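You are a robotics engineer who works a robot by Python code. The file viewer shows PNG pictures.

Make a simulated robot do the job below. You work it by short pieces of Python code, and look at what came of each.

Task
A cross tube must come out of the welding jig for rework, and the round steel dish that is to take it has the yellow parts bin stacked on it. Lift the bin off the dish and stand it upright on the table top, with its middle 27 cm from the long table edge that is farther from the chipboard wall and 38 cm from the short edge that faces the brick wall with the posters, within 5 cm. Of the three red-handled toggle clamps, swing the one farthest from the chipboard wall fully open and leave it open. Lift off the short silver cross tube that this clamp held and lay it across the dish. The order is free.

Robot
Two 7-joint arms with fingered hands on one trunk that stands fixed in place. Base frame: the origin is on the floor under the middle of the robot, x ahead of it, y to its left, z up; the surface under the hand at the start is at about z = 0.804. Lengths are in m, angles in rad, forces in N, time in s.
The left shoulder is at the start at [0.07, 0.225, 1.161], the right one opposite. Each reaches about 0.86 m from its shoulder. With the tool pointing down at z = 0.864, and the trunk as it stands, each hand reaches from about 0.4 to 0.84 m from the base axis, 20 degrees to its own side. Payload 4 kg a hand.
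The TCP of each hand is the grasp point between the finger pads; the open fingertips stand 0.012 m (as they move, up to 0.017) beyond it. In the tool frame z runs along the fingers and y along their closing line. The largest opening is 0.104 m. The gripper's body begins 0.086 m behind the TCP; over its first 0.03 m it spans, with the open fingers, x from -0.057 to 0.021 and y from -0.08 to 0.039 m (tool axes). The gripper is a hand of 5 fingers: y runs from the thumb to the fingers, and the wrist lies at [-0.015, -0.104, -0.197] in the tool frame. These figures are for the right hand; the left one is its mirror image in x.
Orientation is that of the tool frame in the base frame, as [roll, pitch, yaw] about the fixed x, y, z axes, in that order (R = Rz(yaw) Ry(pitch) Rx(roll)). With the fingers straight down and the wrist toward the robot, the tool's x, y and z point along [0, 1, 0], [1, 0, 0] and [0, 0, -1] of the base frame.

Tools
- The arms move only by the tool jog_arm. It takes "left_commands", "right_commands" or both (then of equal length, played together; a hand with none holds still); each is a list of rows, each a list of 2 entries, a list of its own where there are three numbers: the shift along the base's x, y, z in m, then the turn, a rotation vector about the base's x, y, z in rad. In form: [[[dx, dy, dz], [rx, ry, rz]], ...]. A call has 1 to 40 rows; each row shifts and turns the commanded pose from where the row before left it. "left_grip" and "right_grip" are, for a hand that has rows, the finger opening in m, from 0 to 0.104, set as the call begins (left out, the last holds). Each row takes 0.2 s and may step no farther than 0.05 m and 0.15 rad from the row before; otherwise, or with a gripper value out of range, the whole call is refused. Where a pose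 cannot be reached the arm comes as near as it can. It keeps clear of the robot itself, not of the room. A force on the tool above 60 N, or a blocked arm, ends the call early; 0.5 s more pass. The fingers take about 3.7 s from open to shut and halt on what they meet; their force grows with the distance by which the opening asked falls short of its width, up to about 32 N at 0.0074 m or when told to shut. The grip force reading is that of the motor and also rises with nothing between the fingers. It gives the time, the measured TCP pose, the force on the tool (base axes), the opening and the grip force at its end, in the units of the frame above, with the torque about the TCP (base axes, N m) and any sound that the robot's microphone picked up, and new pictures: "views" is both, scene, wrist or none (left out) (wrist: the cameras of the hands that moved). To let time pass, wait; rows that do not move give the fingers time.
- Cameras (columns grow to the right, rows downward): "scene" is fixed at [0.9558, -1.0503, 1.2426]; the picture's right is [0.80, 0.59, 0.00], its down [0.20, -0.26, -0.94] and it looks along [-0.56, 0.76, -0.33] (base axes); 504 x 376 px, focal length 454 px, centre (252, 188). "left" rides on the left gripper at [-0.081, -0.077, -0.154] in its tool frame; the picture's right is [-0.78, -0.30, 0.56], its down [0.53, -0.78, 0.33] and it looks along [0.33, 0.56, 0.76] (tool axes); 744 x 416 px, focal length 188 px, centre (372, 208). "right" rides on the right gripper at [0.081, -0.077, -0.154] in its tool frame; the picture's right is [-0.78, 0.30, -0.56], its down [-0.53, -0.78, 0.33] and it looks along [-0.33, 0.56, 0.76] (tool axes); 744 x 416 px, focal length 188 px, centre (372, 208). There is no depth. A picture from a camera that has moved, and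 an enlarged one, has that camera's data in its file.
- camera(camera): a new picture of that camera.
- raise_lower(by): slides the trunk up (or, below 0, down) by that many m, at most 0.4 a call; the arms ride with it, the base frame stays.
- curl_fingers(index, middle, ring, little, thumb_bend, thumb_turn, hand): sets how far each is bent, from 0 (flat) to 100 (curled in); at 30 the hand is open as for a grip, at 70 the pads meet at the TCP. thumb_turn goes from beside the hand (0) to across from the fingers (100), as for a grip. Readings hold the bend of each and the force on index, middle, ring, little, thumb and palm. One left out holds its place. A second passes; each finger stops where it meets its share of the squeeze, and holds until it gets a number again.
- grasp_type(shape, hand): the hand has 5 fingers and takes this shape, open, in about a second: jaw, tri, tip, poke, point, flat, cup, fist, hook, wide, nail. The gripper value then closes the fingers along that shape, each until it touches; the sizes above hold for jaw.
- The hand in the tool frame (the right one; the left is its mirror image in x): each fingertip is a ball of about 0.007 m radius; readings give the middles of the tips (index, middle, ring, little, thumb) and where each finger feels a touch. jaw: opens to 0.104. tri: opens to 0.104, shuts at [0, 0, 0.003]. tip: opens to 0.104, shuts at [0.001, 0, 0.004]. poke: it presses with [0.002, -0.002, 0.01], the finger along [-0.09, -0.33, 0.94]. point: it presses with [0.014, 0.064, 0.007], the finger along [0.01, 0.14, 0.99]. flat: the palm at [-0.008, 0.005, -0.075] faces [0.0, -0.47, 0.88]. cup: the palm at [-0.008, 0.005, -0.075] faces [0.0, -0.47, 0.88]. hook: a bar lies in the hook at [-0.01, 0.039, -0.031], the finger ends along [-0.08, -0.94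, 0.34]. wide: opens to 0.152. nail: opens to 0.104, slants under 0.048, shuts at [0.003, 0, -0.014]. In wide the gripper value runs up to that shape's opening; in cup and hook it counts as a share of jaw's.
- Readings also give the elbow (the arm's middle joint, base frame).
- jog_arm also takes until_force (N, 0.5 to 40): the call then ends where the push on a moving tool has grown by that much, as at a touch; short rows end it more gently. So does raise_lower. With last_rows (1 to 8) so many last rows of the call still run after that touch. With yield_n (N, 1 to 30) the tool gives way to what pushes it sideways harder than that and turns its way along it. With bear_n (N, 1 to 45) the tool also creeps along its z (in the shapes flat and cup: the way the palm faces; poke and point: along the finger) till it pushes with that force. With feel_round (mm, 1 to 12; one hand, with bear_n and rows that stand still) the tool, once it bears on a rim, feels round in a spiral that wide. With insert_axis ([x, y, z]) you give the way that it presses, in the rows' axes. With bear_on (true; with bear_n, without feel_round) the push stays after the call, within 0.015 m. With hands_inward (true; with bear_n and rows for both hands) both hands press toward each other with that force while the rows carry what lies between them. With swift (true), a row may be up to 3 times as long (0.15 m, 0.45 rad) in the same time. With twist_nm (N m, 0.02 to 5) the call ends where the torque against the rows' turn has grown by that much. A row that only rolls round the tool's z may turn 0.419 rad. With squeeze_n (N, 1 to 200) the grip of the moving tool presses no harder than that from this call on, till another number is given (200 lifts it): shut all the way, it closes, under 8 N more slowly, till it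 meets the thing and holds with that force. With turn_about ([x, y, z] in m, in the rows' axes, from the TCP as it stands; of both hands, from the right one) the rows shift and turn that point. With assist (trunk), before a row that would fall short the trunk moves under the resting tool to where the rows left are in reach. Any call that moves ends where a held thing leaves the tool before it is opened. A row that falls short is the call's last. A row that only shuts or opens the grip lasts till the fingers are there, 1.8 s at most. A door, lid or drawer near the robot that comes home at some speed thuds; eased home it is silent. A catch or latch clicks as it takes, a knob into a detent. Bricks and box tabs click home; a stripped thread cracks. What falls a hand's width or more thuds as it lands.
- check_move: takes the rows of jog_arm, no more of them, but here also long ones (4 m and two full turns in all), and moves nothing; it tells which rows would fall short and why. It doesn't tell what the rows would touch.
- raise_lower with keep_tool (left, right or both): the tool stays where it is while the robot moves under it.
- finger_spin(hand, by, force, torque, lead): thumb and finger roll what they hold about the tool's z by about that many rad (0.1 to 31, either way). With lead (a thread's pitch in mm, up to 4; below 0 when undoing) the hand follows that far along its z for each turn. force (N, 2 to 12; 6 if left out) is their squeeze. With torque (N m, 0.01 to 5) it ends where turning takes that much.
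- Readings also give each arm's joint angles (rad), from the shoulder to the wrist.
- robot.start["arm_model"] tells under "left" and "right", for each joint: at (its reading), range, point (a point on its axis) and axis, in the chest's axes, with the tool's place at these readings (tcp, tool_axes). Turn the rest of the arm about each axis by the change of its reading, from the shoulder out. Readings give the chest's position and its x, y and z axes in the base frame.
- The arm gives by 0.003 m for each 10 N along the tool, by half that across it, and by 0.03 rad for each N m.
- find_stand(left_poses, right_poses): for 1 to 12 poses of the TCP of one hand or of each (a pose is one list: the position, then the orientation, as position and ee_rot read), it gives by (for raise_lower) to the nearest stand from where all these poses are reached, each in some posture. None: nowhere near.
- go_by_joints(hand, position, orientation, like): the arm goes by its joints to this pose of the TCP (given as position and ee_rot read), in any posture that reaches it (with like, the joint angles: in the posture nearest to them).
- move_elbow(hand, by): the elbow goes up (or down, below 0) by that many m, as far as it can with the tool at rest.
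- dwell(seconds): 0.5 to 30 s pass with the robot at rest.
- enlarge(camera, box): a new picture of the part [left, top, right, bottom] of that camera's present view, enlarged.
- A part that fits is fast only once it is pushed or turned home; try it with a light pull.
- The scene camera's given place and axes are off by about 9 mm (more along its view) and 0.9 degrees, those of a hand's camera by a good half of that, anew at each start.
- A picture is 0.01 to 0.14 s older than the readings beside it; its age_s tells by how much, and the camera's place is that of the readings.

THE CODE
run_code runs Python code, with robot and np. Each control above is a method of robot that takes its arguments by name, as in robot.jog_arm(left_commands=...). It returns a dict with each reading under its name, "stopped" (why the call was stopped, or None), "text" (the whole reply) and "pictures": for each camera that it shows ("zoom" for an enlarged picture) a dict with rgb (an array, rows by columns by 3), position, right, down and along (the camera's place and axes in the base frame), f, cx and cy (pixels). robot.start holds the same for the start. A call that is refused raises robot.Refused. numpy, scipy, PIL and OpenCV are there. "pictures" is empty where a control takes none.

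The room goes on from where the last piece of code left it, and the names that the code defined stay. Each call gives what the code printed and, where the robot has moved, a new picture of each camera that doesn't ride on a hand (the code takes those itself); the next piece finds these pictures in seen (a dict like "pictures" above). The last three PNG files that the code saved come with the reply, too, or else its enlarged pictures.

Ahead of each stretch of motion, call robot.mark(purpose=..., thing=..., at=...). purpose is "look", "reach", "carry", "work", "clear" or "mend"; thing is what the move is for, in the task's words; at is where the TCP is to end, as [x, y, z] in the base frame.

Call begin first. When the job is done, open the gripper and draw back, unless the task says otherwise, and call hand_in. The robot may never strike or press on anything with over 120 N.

Request:
begin()

```text
The code runs in /workdir/runs/start0.
time: 0.0
left_position: [0.438, -0.0487, 1.0927]
left_ee_rot: [-3.14, 0.001, 1.574]
left_wrist_force: [0.0, -0.4, -0.7]
left_torque: [-0.01, 0.01, 0.0]
left_width: 0.1037
left_grasp_force: 0.0
left_shape: jaw
left_bend: [30.0, 30.0, 30.0, 30.0, 30.0, 97.0]
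left_finger forces: [0.1, 0.0, 0.0, 0.1, 0.0, 0.0]
left_fingertips: [[-0.0058, 0.0582, 0.0034], [0.0113, 0.0593, 0.004], [0.028, 0.06, 0.0001], [0.0428, 0.0566, -0.0188], [-0.0002, -0.0588, 0.0019]]
left_joint angles: [1.974, 0.211, -1.525, 1.955, -1.792, 1.655, -1.412]
left_elbow: [0.3694, 0.2748, 1.2888]
right_position: [0.3086, -0.405, 1.1465]
right_ee_rot: [-3.141, -0.001, 1.572]
right_wrist_force: [-0.1, -0.2, 0.5]
right_torque: [0.03, -0.01, 0.01]
right_width: 0.1036
right_grasp_force: 0.1
right_shape: jaw
right_bend: [30.0, 30.0, 30.0, 30.0, 30.0, 97.0]
right_finger forces: [0.0, 0.0, 0.0, 0.1, 0.0, 0.0]
right_fingertips: [[0.0059, 0.0583, 0.0031], [-0.011, 0.059, 0.0047], [-0.0274, 0.058, -0.0001], [-0.0424, 0.0568, -0.0192], [-0.0004, -0.0594, 0.0023]]
right_joint angles: [1.201, 2.093, -0.593, 2.299, 1.923, -1.306, 0.391]
right_elbow: [-0.0679, -0.5167, 1.2325]
trunk travel left (down, up): [-0.656, 0.284]
chest position: [-0.0003, 0.0004, 1.1606]
chest axes: [[1.0, 0.0004, -0.0001], [-0.0004, 1.0, 0.0002], [0.0001, -0.0002, 1.0]]
at 0 s; pictures: scene
```

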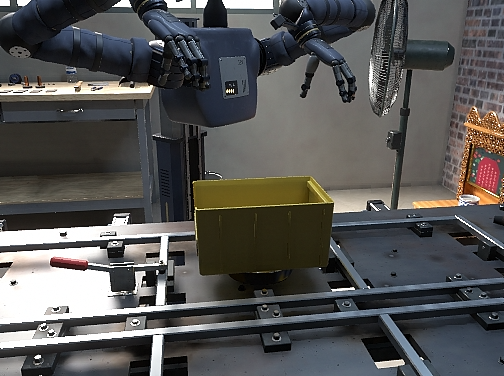

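```python
from PIL import Image
import json
def save(p,name,scale=1):
    im=Image.fromarray(np.asarray(p['rgb']).astype(np.uint8))
    if scale!=1: im=im.resize((int(im.width*scale),int(im.height*scale)),Image.LANCZOS)
    im.save(name)
P0={}
for c in ['scene','left','right']:
    r=robot.camera(camera=c)
    p=r['pictures'][c]; P0[c]=p
    print(c,{k:v for k,v in p.items() if k!='rgb'})
    save(p,c+'0.png',2)
print(robot.start['arm_model'])
print(robot.start.keys())
```

```text
scene {'position': array([ 0.9558, -1.0503,  1.2426]), 'right': array([0.804 , 0.5946, 0.    ]), 'down': array([ 0.1953, -0.2641, -0.9445]), 'along': array([-0.5616,  0.7594, -0.3284]), 'f': 453.9, 'cx': 252.0, 'cy': 188.0, 'age_s': 0.114}
left {'position': array([ 0.3608, -0.131 ,  1.2465]), 'right': array([-0.2958, -0.7774, -0.5553]), 'down': array([-0.7783,  0.5331, -0.3316]), 'along': array([ 0.5538,  0.3341, -0.7627]), 'f': 188.3, 'cx': 372.0, 'cy': 208.0, 'age_s': 0.126}
right {'position': array([ 0.2321, -0.3232,  1.3003]), 'right': array([ 0.2987, -0.7752,  0.5566]), 'down': array([-0.7758, -0.5369, -0.3315]), 'along': array([ 0.5558, -0.3328, -0.7618]), 'f': 188.3, 'cx': 372.0, 'cy': 208.0, 'age_s': 0.117}
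{'left': {'at': [1.97449, 0.21206, -1.52472, 1.95547, -1.79245, 1.6537, -1.41127], 'range': [[-1.15192, 2.96706], [-0.40143, 2.56563], [-2.56563, 2.56563], [0.03491, 2.51327], [-2.86234, 2.86234], [-2.00713, 2.00713], [-3.00197, 3.00197]], 'point': [[0.0699, 0.1552, 0.0], [0.0699, 0.2252, 0.0], [0.1589, 0.246, 0.0381], [0.37, 0.2751, 0.1293], [0.3707, 0.1741, 0.1345], [0.3338, -0.0334, 0.1286], [0.3669, -0.0334, 0.0847]], 'axis': [[0.0, -1.0, 0.0002], [-0.3929, 0.0002, 0.9196], [-0.899, -0.2105, -0.384], [0.4014, -0.0451, -0.9148], [0.1749, 0.9842, 0.0282], [0.7888, -0.1571, 0.5942], [-0.6017, -0.0002, 0.7987]], 'slides': [False, False, False, False, False, False, False], 'tcp': [0.4382, -0.0484, -0.0686], 'tool_axes': [[-0.0015, 1.0, -0.0009], [1.0, 0.0015, -0.0001], [-0.0001, -0.0009, -1.0]]}, 'right': {'at': [1.20148, 2.09248, -0.59394, 2.2986, 1.923, -1.30498, 0.39095], 'range': [[-1.15192, 2.96706], [-0.40143, 2.56563], [-2.56563, 2.56563], [0.03491, 2.51327], [-2.86234, 2.86234], [-2.00713, 2.00713], [-3.00197, 3.00197]], 'point': [[0.0699, -0.1548, 0.0001], [0.0699, -0.2248, 0.0001], [0.0238, -0.3106, 0.0179], [-0.0685, -0.5165, 0.0715], [0.0209, -0.4966, 0.1145], [0.2044, -0.4189, 0.1834], [0.2375, -0.4189, 0.1394]], 'axis': [[0.0, -1.0, 0.0002], [-0.3608, -0.0002, -0.9326], [-0.4647, -0.867, 0.1799], [-0.4682, 0.4131, 0.7811], [0.8703, 0.3686, 0.3267], [0.3051, -0.9241, 0.23], [0.6018, -0.0001, -0.7987]], 'slides': [False, False, False, False, False, False, False], 'tcp': [0.3088, -0.4039, -0.0139], 'tool_axes': [[-0.0008, 1.0, -0.0007], [1.0, 0.0008, -0.0001], [-0.0001, -0.0007, -1.0]]}}
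dict_keys(['stopped', 'text', 'time', 'left_position', 'left_ee_rot', 'left_wrist_force', 'left_torque', 'left_width', 'left_grasp_force', 'left_shape', 'left_bend', 'left_finger forces', 'left_fingertips', 'left_joint angles', 'left_elbow', 'right_position', 'right_ee_rot', 'right_wrist_force', 'right_torque', 'right_width', 'right_grasp_force', 'right_shape', 'right_bend', 'right_finger forces', 'right_fingertips', 'right_joint angles', 'right_elbow', 'trunk travel left (down, up)', 'chest position', 'chest axes', 'pictures', 'arm_model'])
at 0 s; pictures: scene0.png, left0.png, right0.png
```

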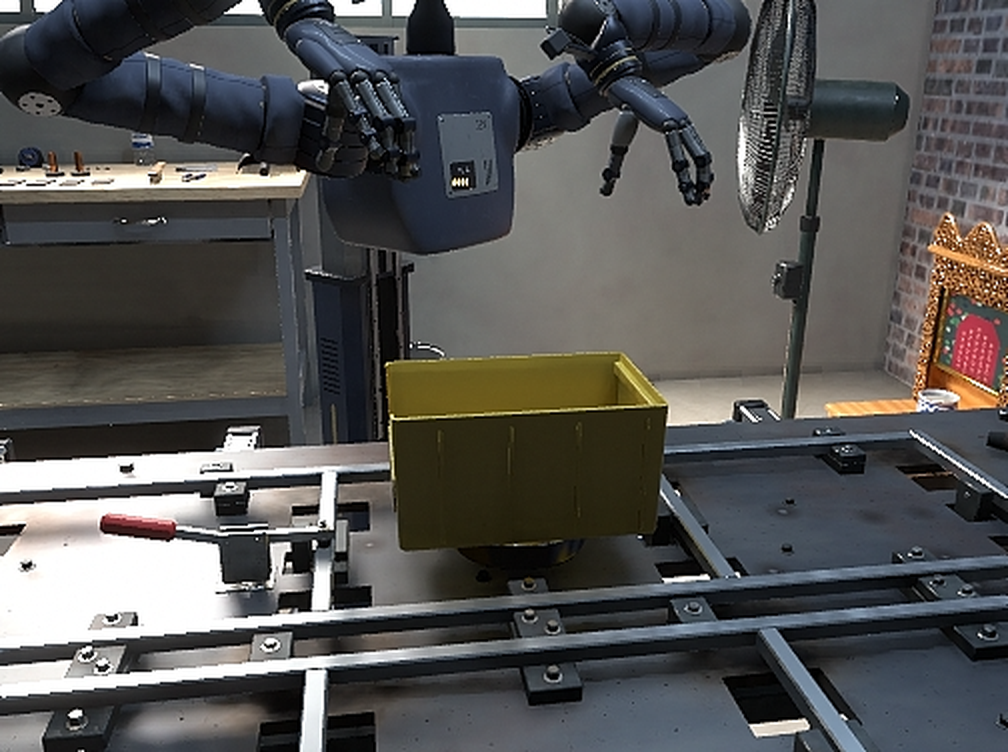

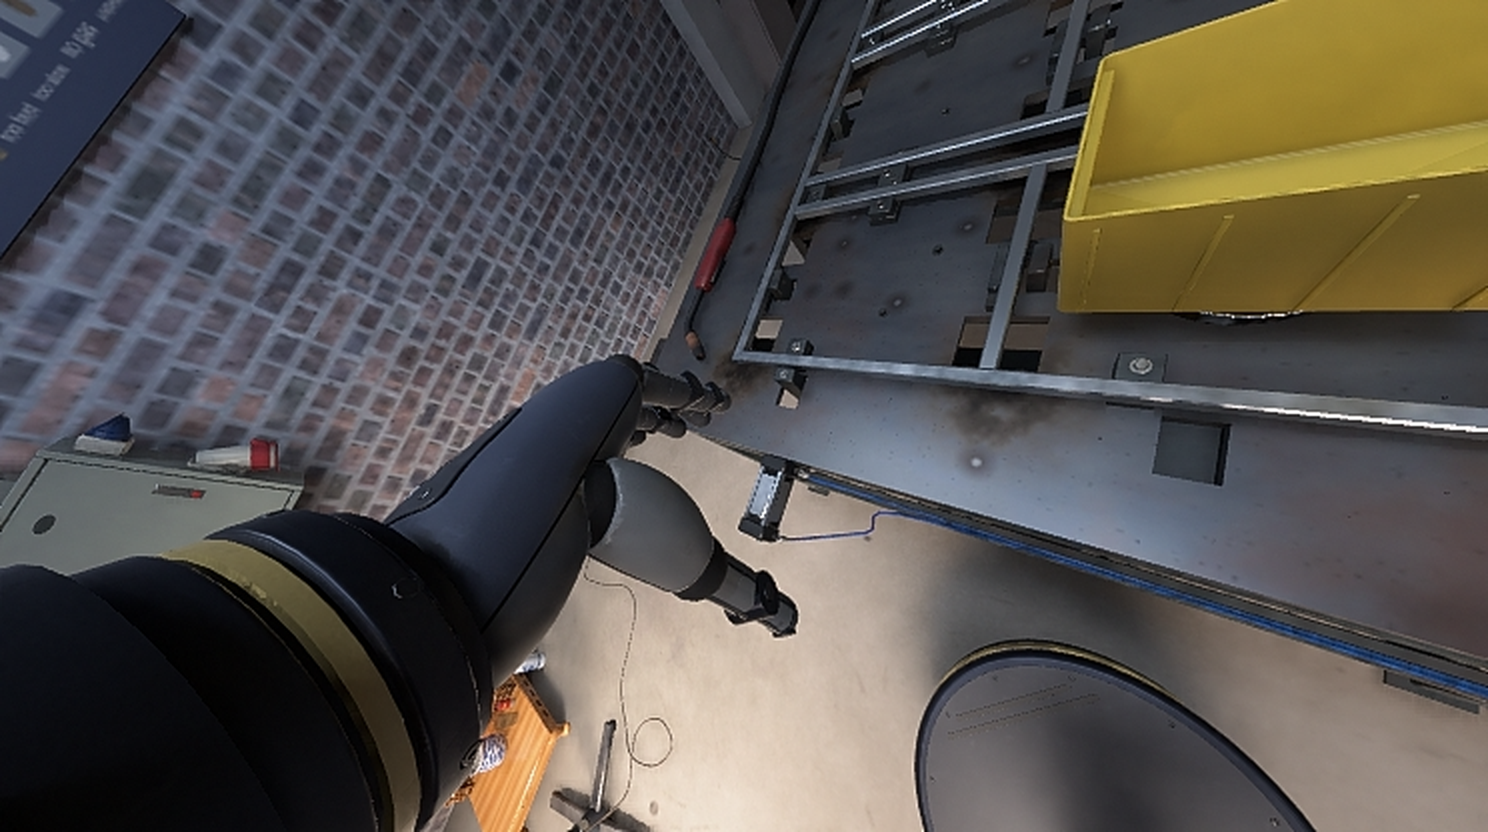

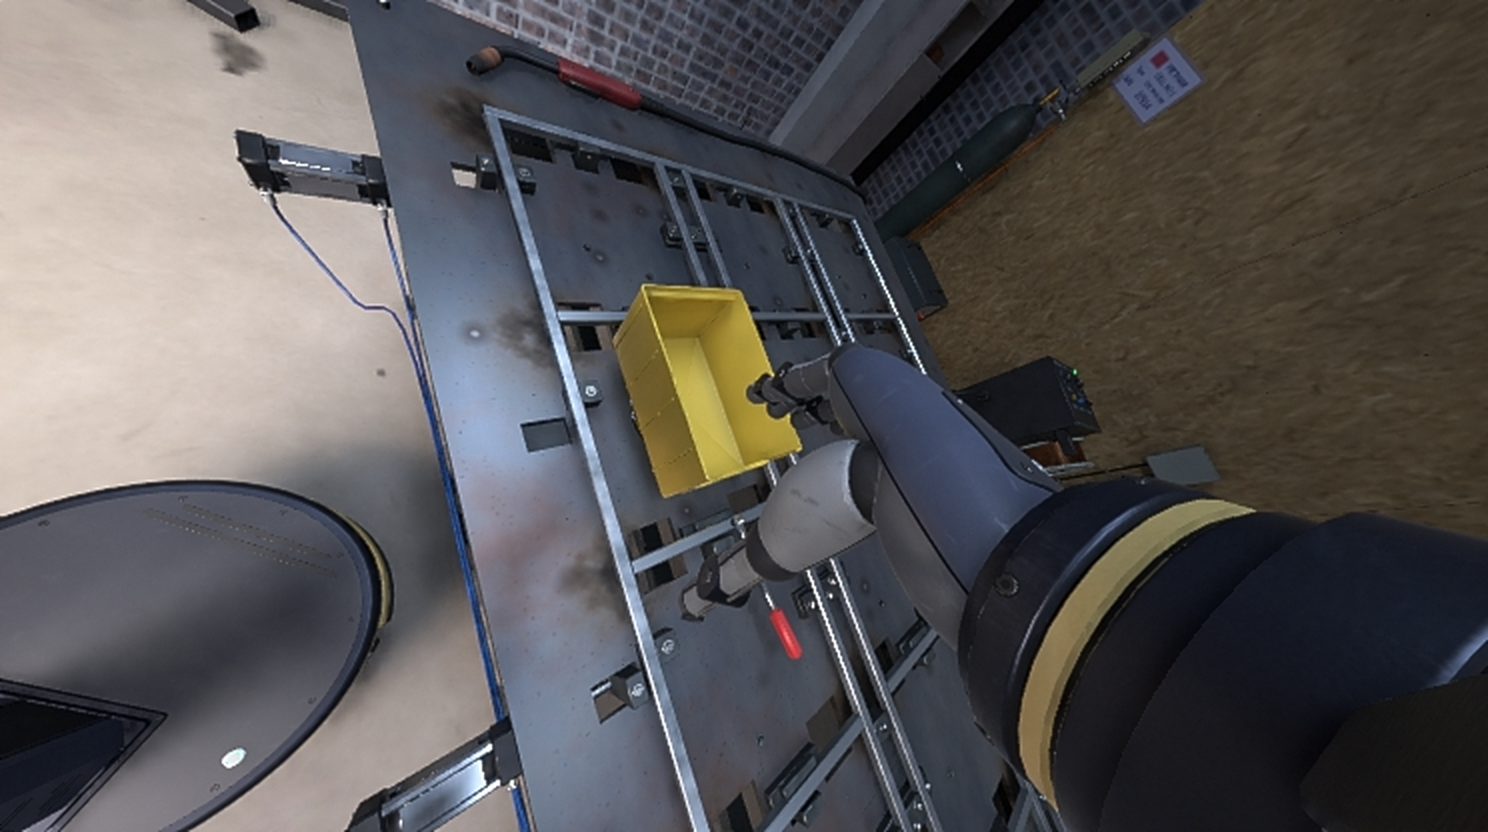

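```python
import cv2
from PIL import ImageDraw
def proj(p,X):
    X=np.asarray(X,float); d=X-np.asarray(p['position'])
    z=d@np.asarray(p['along'])
    return np.stack([p['cx']+p['f']*(d@np.asarray(p['right']))/z, p['cy']+p['f']*(d@np.asarray(p['down']))/z],-1), z
def ray(p,u,v):
    d=np.asarray(p['along'])+np.asarray(p['right'])*(u-p['cx'])/p['f']+np.asarray(p['down'])*(v-p['cy'])/p['f']
    return d/np.linalg.norm(d)
def hit(p,u,v,z):
    d=ray(p,u,v); o=np.asarray(p['position']); return o+d*(z-o[2])/d[2]
def tri(obs):
    A=np.zeros((3,3));b=np.zeros(3)
    for p,u,v in obs:
        d=ray(p,u,v);M=np.eye(3)-np.outer(d,d);A+=M;b+=M@np.asarray(p['position'])
    X=np.linalg.solve(A,b)
    return X,[float(np.linalg.norm(np.cross(X-np.asarray(p['position']),ray(p,u,v)))) for p,u,v in obs]
def ortho(p,z,xr,yr,res,name=None,grid=0.1):
    xs=np.arange(xr[1],xr[0],-res); ys=np.arange(yr[1],yr[0],-res)
    Y,X=np.meshgrid(ys,xs)
    uv,d=proj(p,np.stack([X,Y,np.full_like(X,z)],-1))
    uv[d<0.01]=-10
    im=cv2.remap(np.asarray(p['rgb']).astype(np.uint8),(uv[...,0]-0.5).astype(np.float32),(uv[...,1]-0.5).astype(np.float32),cv2.INTER_CUBIC)
    im=Image.fromarray(im); dr=ImageDraw.Draw(im,'RGBA')
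    for x in np.arange(np.ceil(xr[0]/grid)*grid,xr[1],grid):
        r=(xr[1]-x)/res; dr.line([(0,r),(im.width,r)],fill=(0,255,0,70)); dr.text((2,r),'x%.2f'%x,fill=(255,255,0,255))
    for y in np.arange(np.ceil(yr[0]/grid)*grid,yr[1],grid):
        c=(yr[1]-y)/res; dr.line([(c,0),(c,im.height)],fill=(0,255,0,70)); dr.text((c+2,2),'y%.2f'%y,fill=(255,255,0,255))
    if name: im.save(name)
    return im
for c in P0: ortho(P0[c],0.804,(-0.2,1.7),(-1.3,1.0),0.0018,'o_'+c+'.png')
```

```text
at 0 s; pictures: o_scene.png, o_left.png, o_right.png
```

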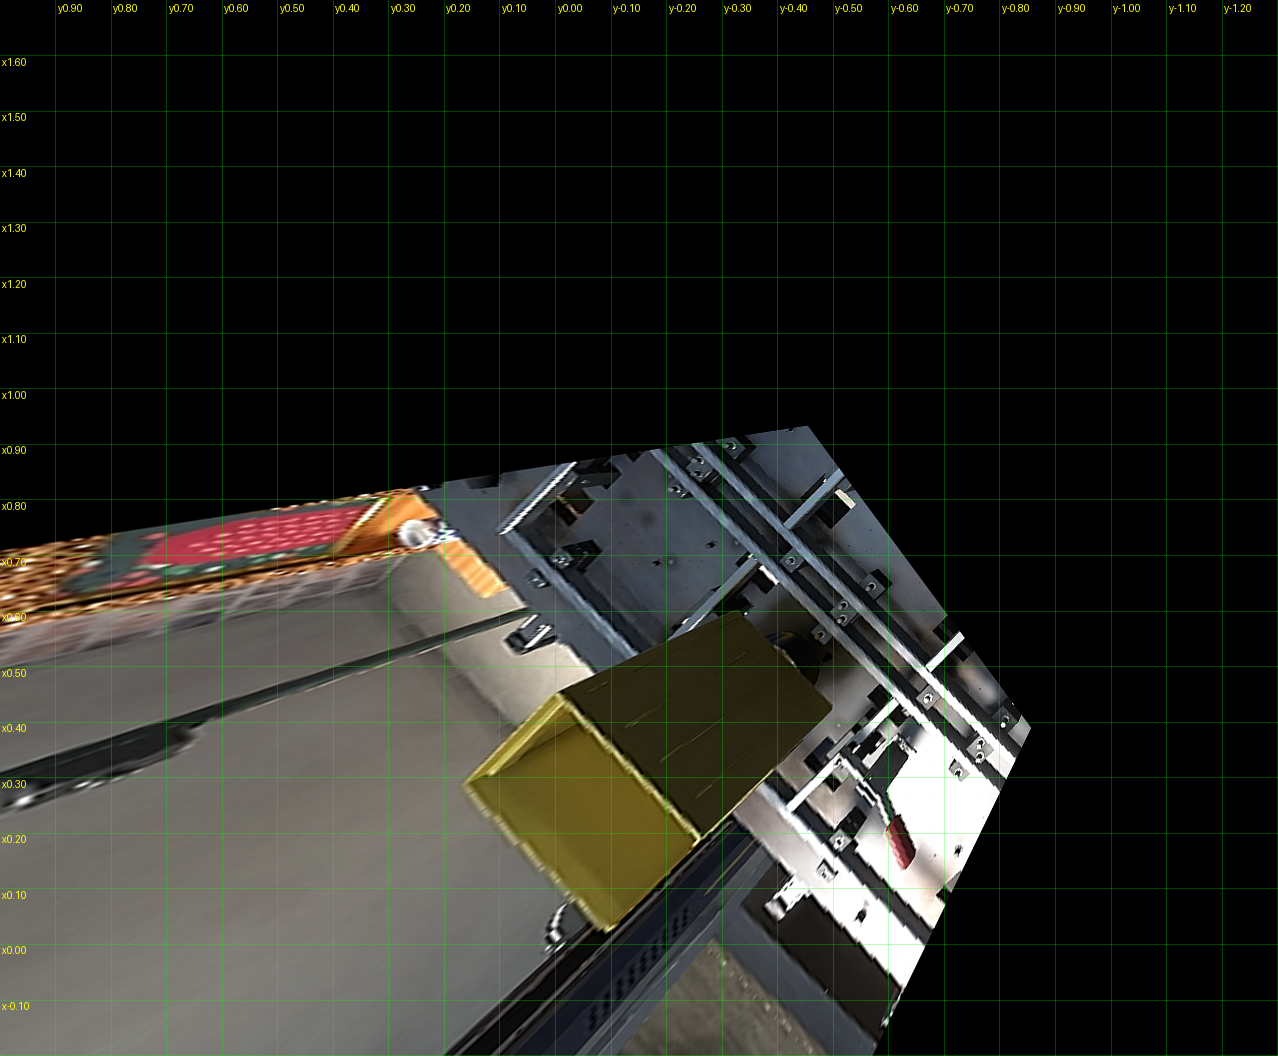

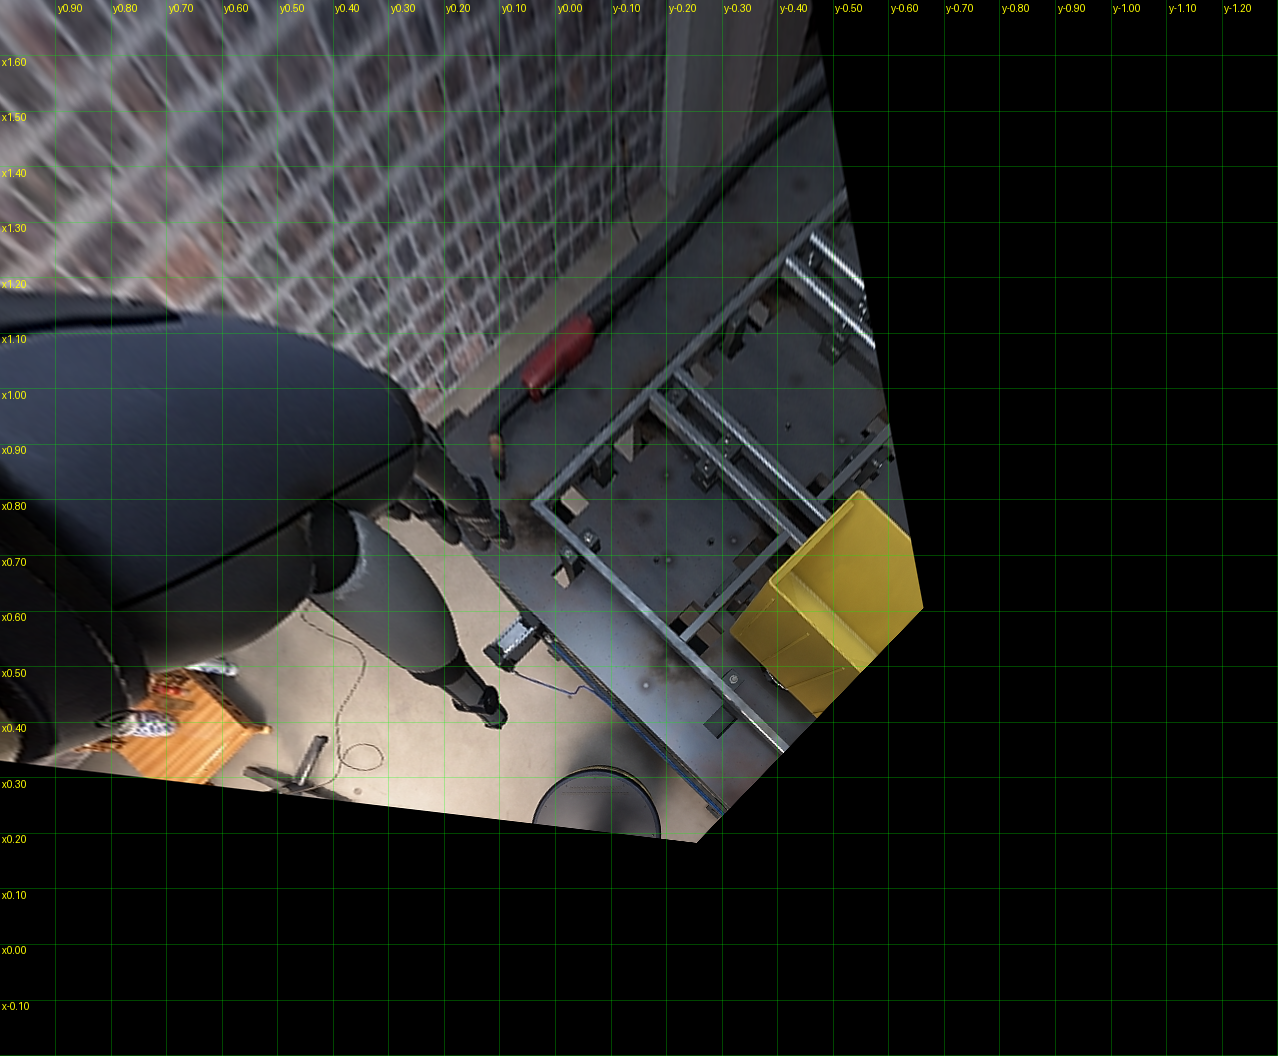

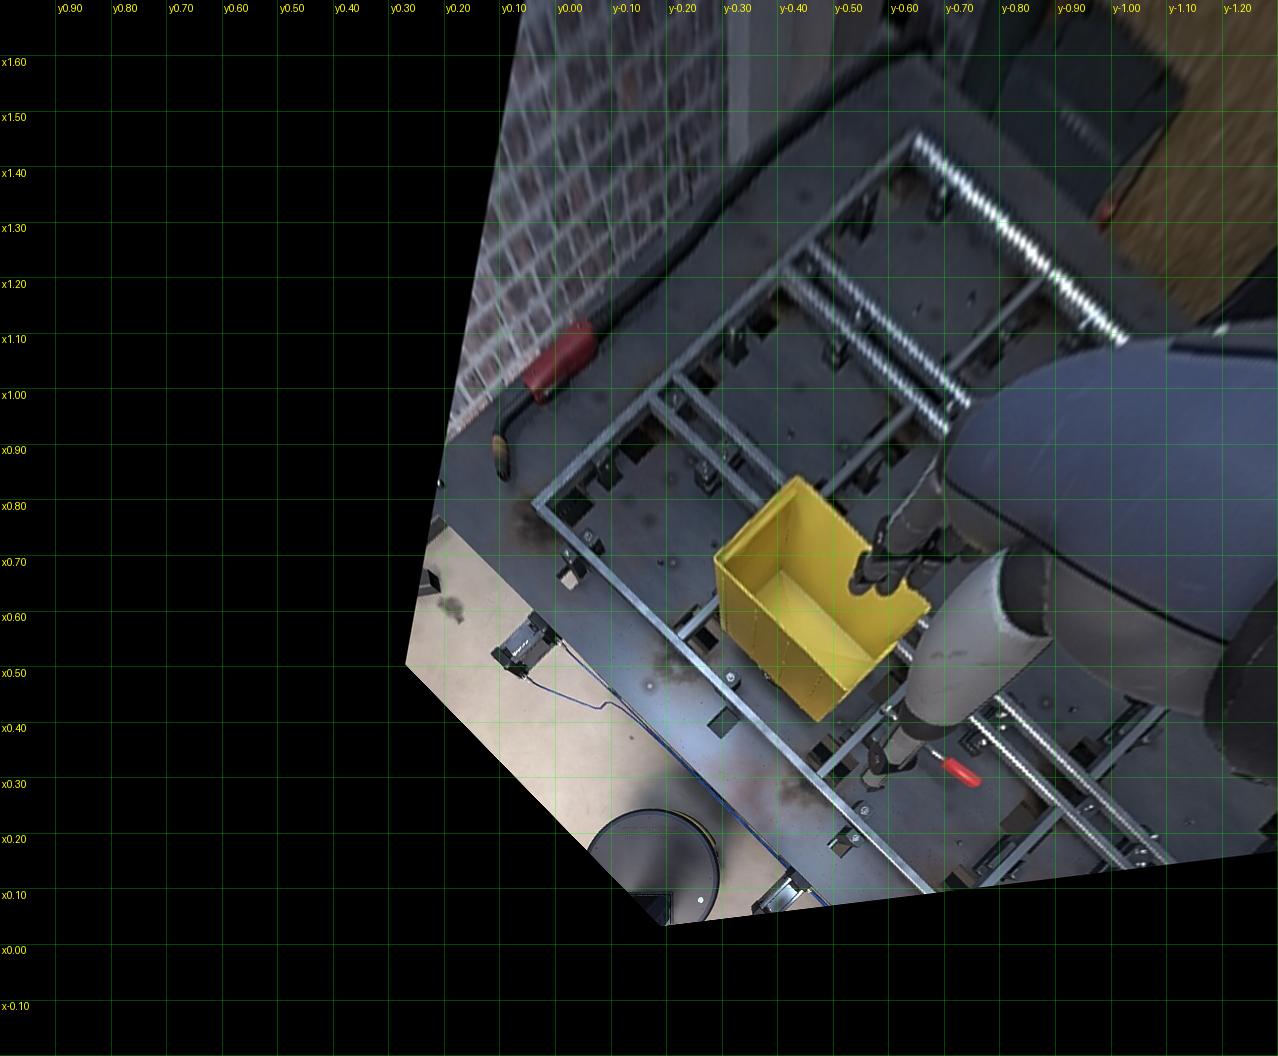

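```python
def zoom(cam,box,name=None):
    r=robot.enlarge(camera=cam,box=list(box)); p=r['pictures']['zoom']
    if name: save(p,name)
    return p
Z={}
Z['s_clamp']=zoom('scene',[40,220,200,320],'z1.png')
Z['s_bin']=zoom('scene',[180,165,345,300],'z2.png')
Z['s_tgt']=zoom('scene',[320,190,504,330],'z3.png')
for k,p in Z.items(): print(k,p['rgb'].shape,p['f'],p['cx'],p['cy'])
```

```text
s_clamp (376, 504, 3) 1429.7 667.8 -70.3
s_bin (376, 504, 3) 1264.1 222.8 64.1
s_tgt (376, 504, 3) 1219.0 -172.8 -5.4
at 0 s; pictures: z1.png, z2.png, z3.png
```

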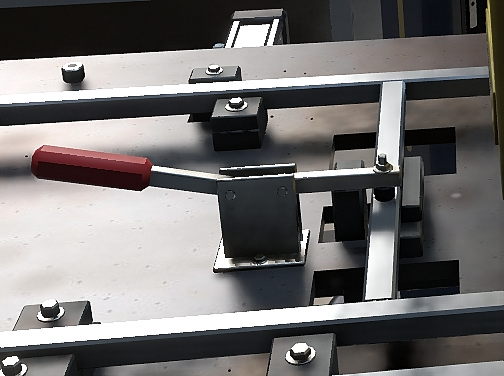

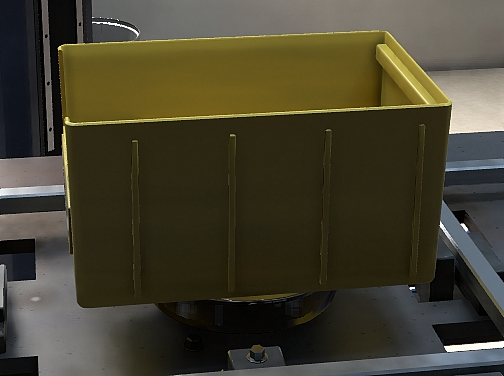

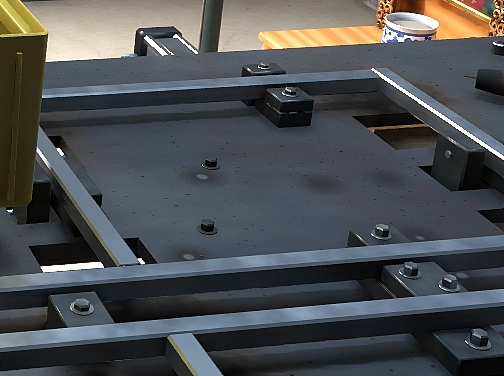

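```python
def mosaic(cam,box,s=4):
    base=robot.camera(camera=cam)['pictures'][cam]
    H,W=base['rgb'].shape[:2]
    l,t,r,b=box
    out=np.zeros((int((b-t)*s),int((r-l)*s),3),np.uint8)
    m=dict(base); m['f']=base['f']*s; m['cx']=(base['cx']-l)*s; m['cy']=(base['cy']-t)*s
    w,h=W/s,H/s
    nx=max(1,int(np.ceil((r-l)/(w-2)))); ny=max(1,int(np.ceil((b-t)/(h-2))))
    for i in range(nx):
        for j in range(ny):
            x0=int(min(l+i*(w-2),W-w)); y0=int(min(t+j*(h-2),H-h))
            z=robot.enlarge(camera=cam,box=[x0,y0,int(min(W,x0+np.ceil(w))),int(min(H,y0+np.ceil(h)))])['pictures']['zoom']
            k=z['f']/m['f']
            U,V=np.meshgrid(np.arange(out.shape[1])+0.5,np.arange(out.shape[0])+0.5)
            mu=((U-m['cx'])*k+z['cx']-0.5).astype(np.float32); mv=((V-m['cy'])*k+z['cy']-0.5).astype(np.float32)
            ok=(mu>=-0.5)&(mu<=z['rgb'].shape[1]-0.5)&(mv>=-0.5)&(mv<=z['rgb'].shape[0]-0.5)
            im=cv2.remap(np.asarray(z['rgb']).astype(np.uint8),mu,mv,cv2.INTER_LINEAR,borderMode=cv2.BORDER_REPLICATE)
            out[ok]=im[ok]
    m['rgb']=out
    return m
def crop(p,box,s=1,name=None,gamma=1,ticks=50):
    l,t,r,b=[int(v) for v in box]
    im=Image.fromarray(np.asarray(p['rgb']).astype(np.uint8)).crop((l,t,r,b))
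    if s!=1: im=im.resize((int(im.width*s),int(im.height*s)),Image.BICUBIC)
    a=np.asarray(im)
    if gamma!=1: a=(255*(a/255.)**gamma).astype(np.uint8)
    q=dict(p); q['rgb']=a; q['f']=p['f']*s; q['cx']=(p['cx']-l)*s; q['cy']=(p['cy']-t)*s
    if name: save(q,name)
    return q
M0={}
M0['scene']=mosaic('scene',[0,150,504,376],4)
M0['left']=mosaic('left',[300,0,744,360],4)
M0['right']=mosaic('right',[100,0,560,416],4)
for c in M0: save(M0[c],'m_'+c+'.png'); print(M0[c]['rgb'].shape)
```

```text
(904, 2016, 3)
(1440, 1776, 3)
(1664, 1840, 3)
at 0 s; pictures: m_left.png, m_right.png
```

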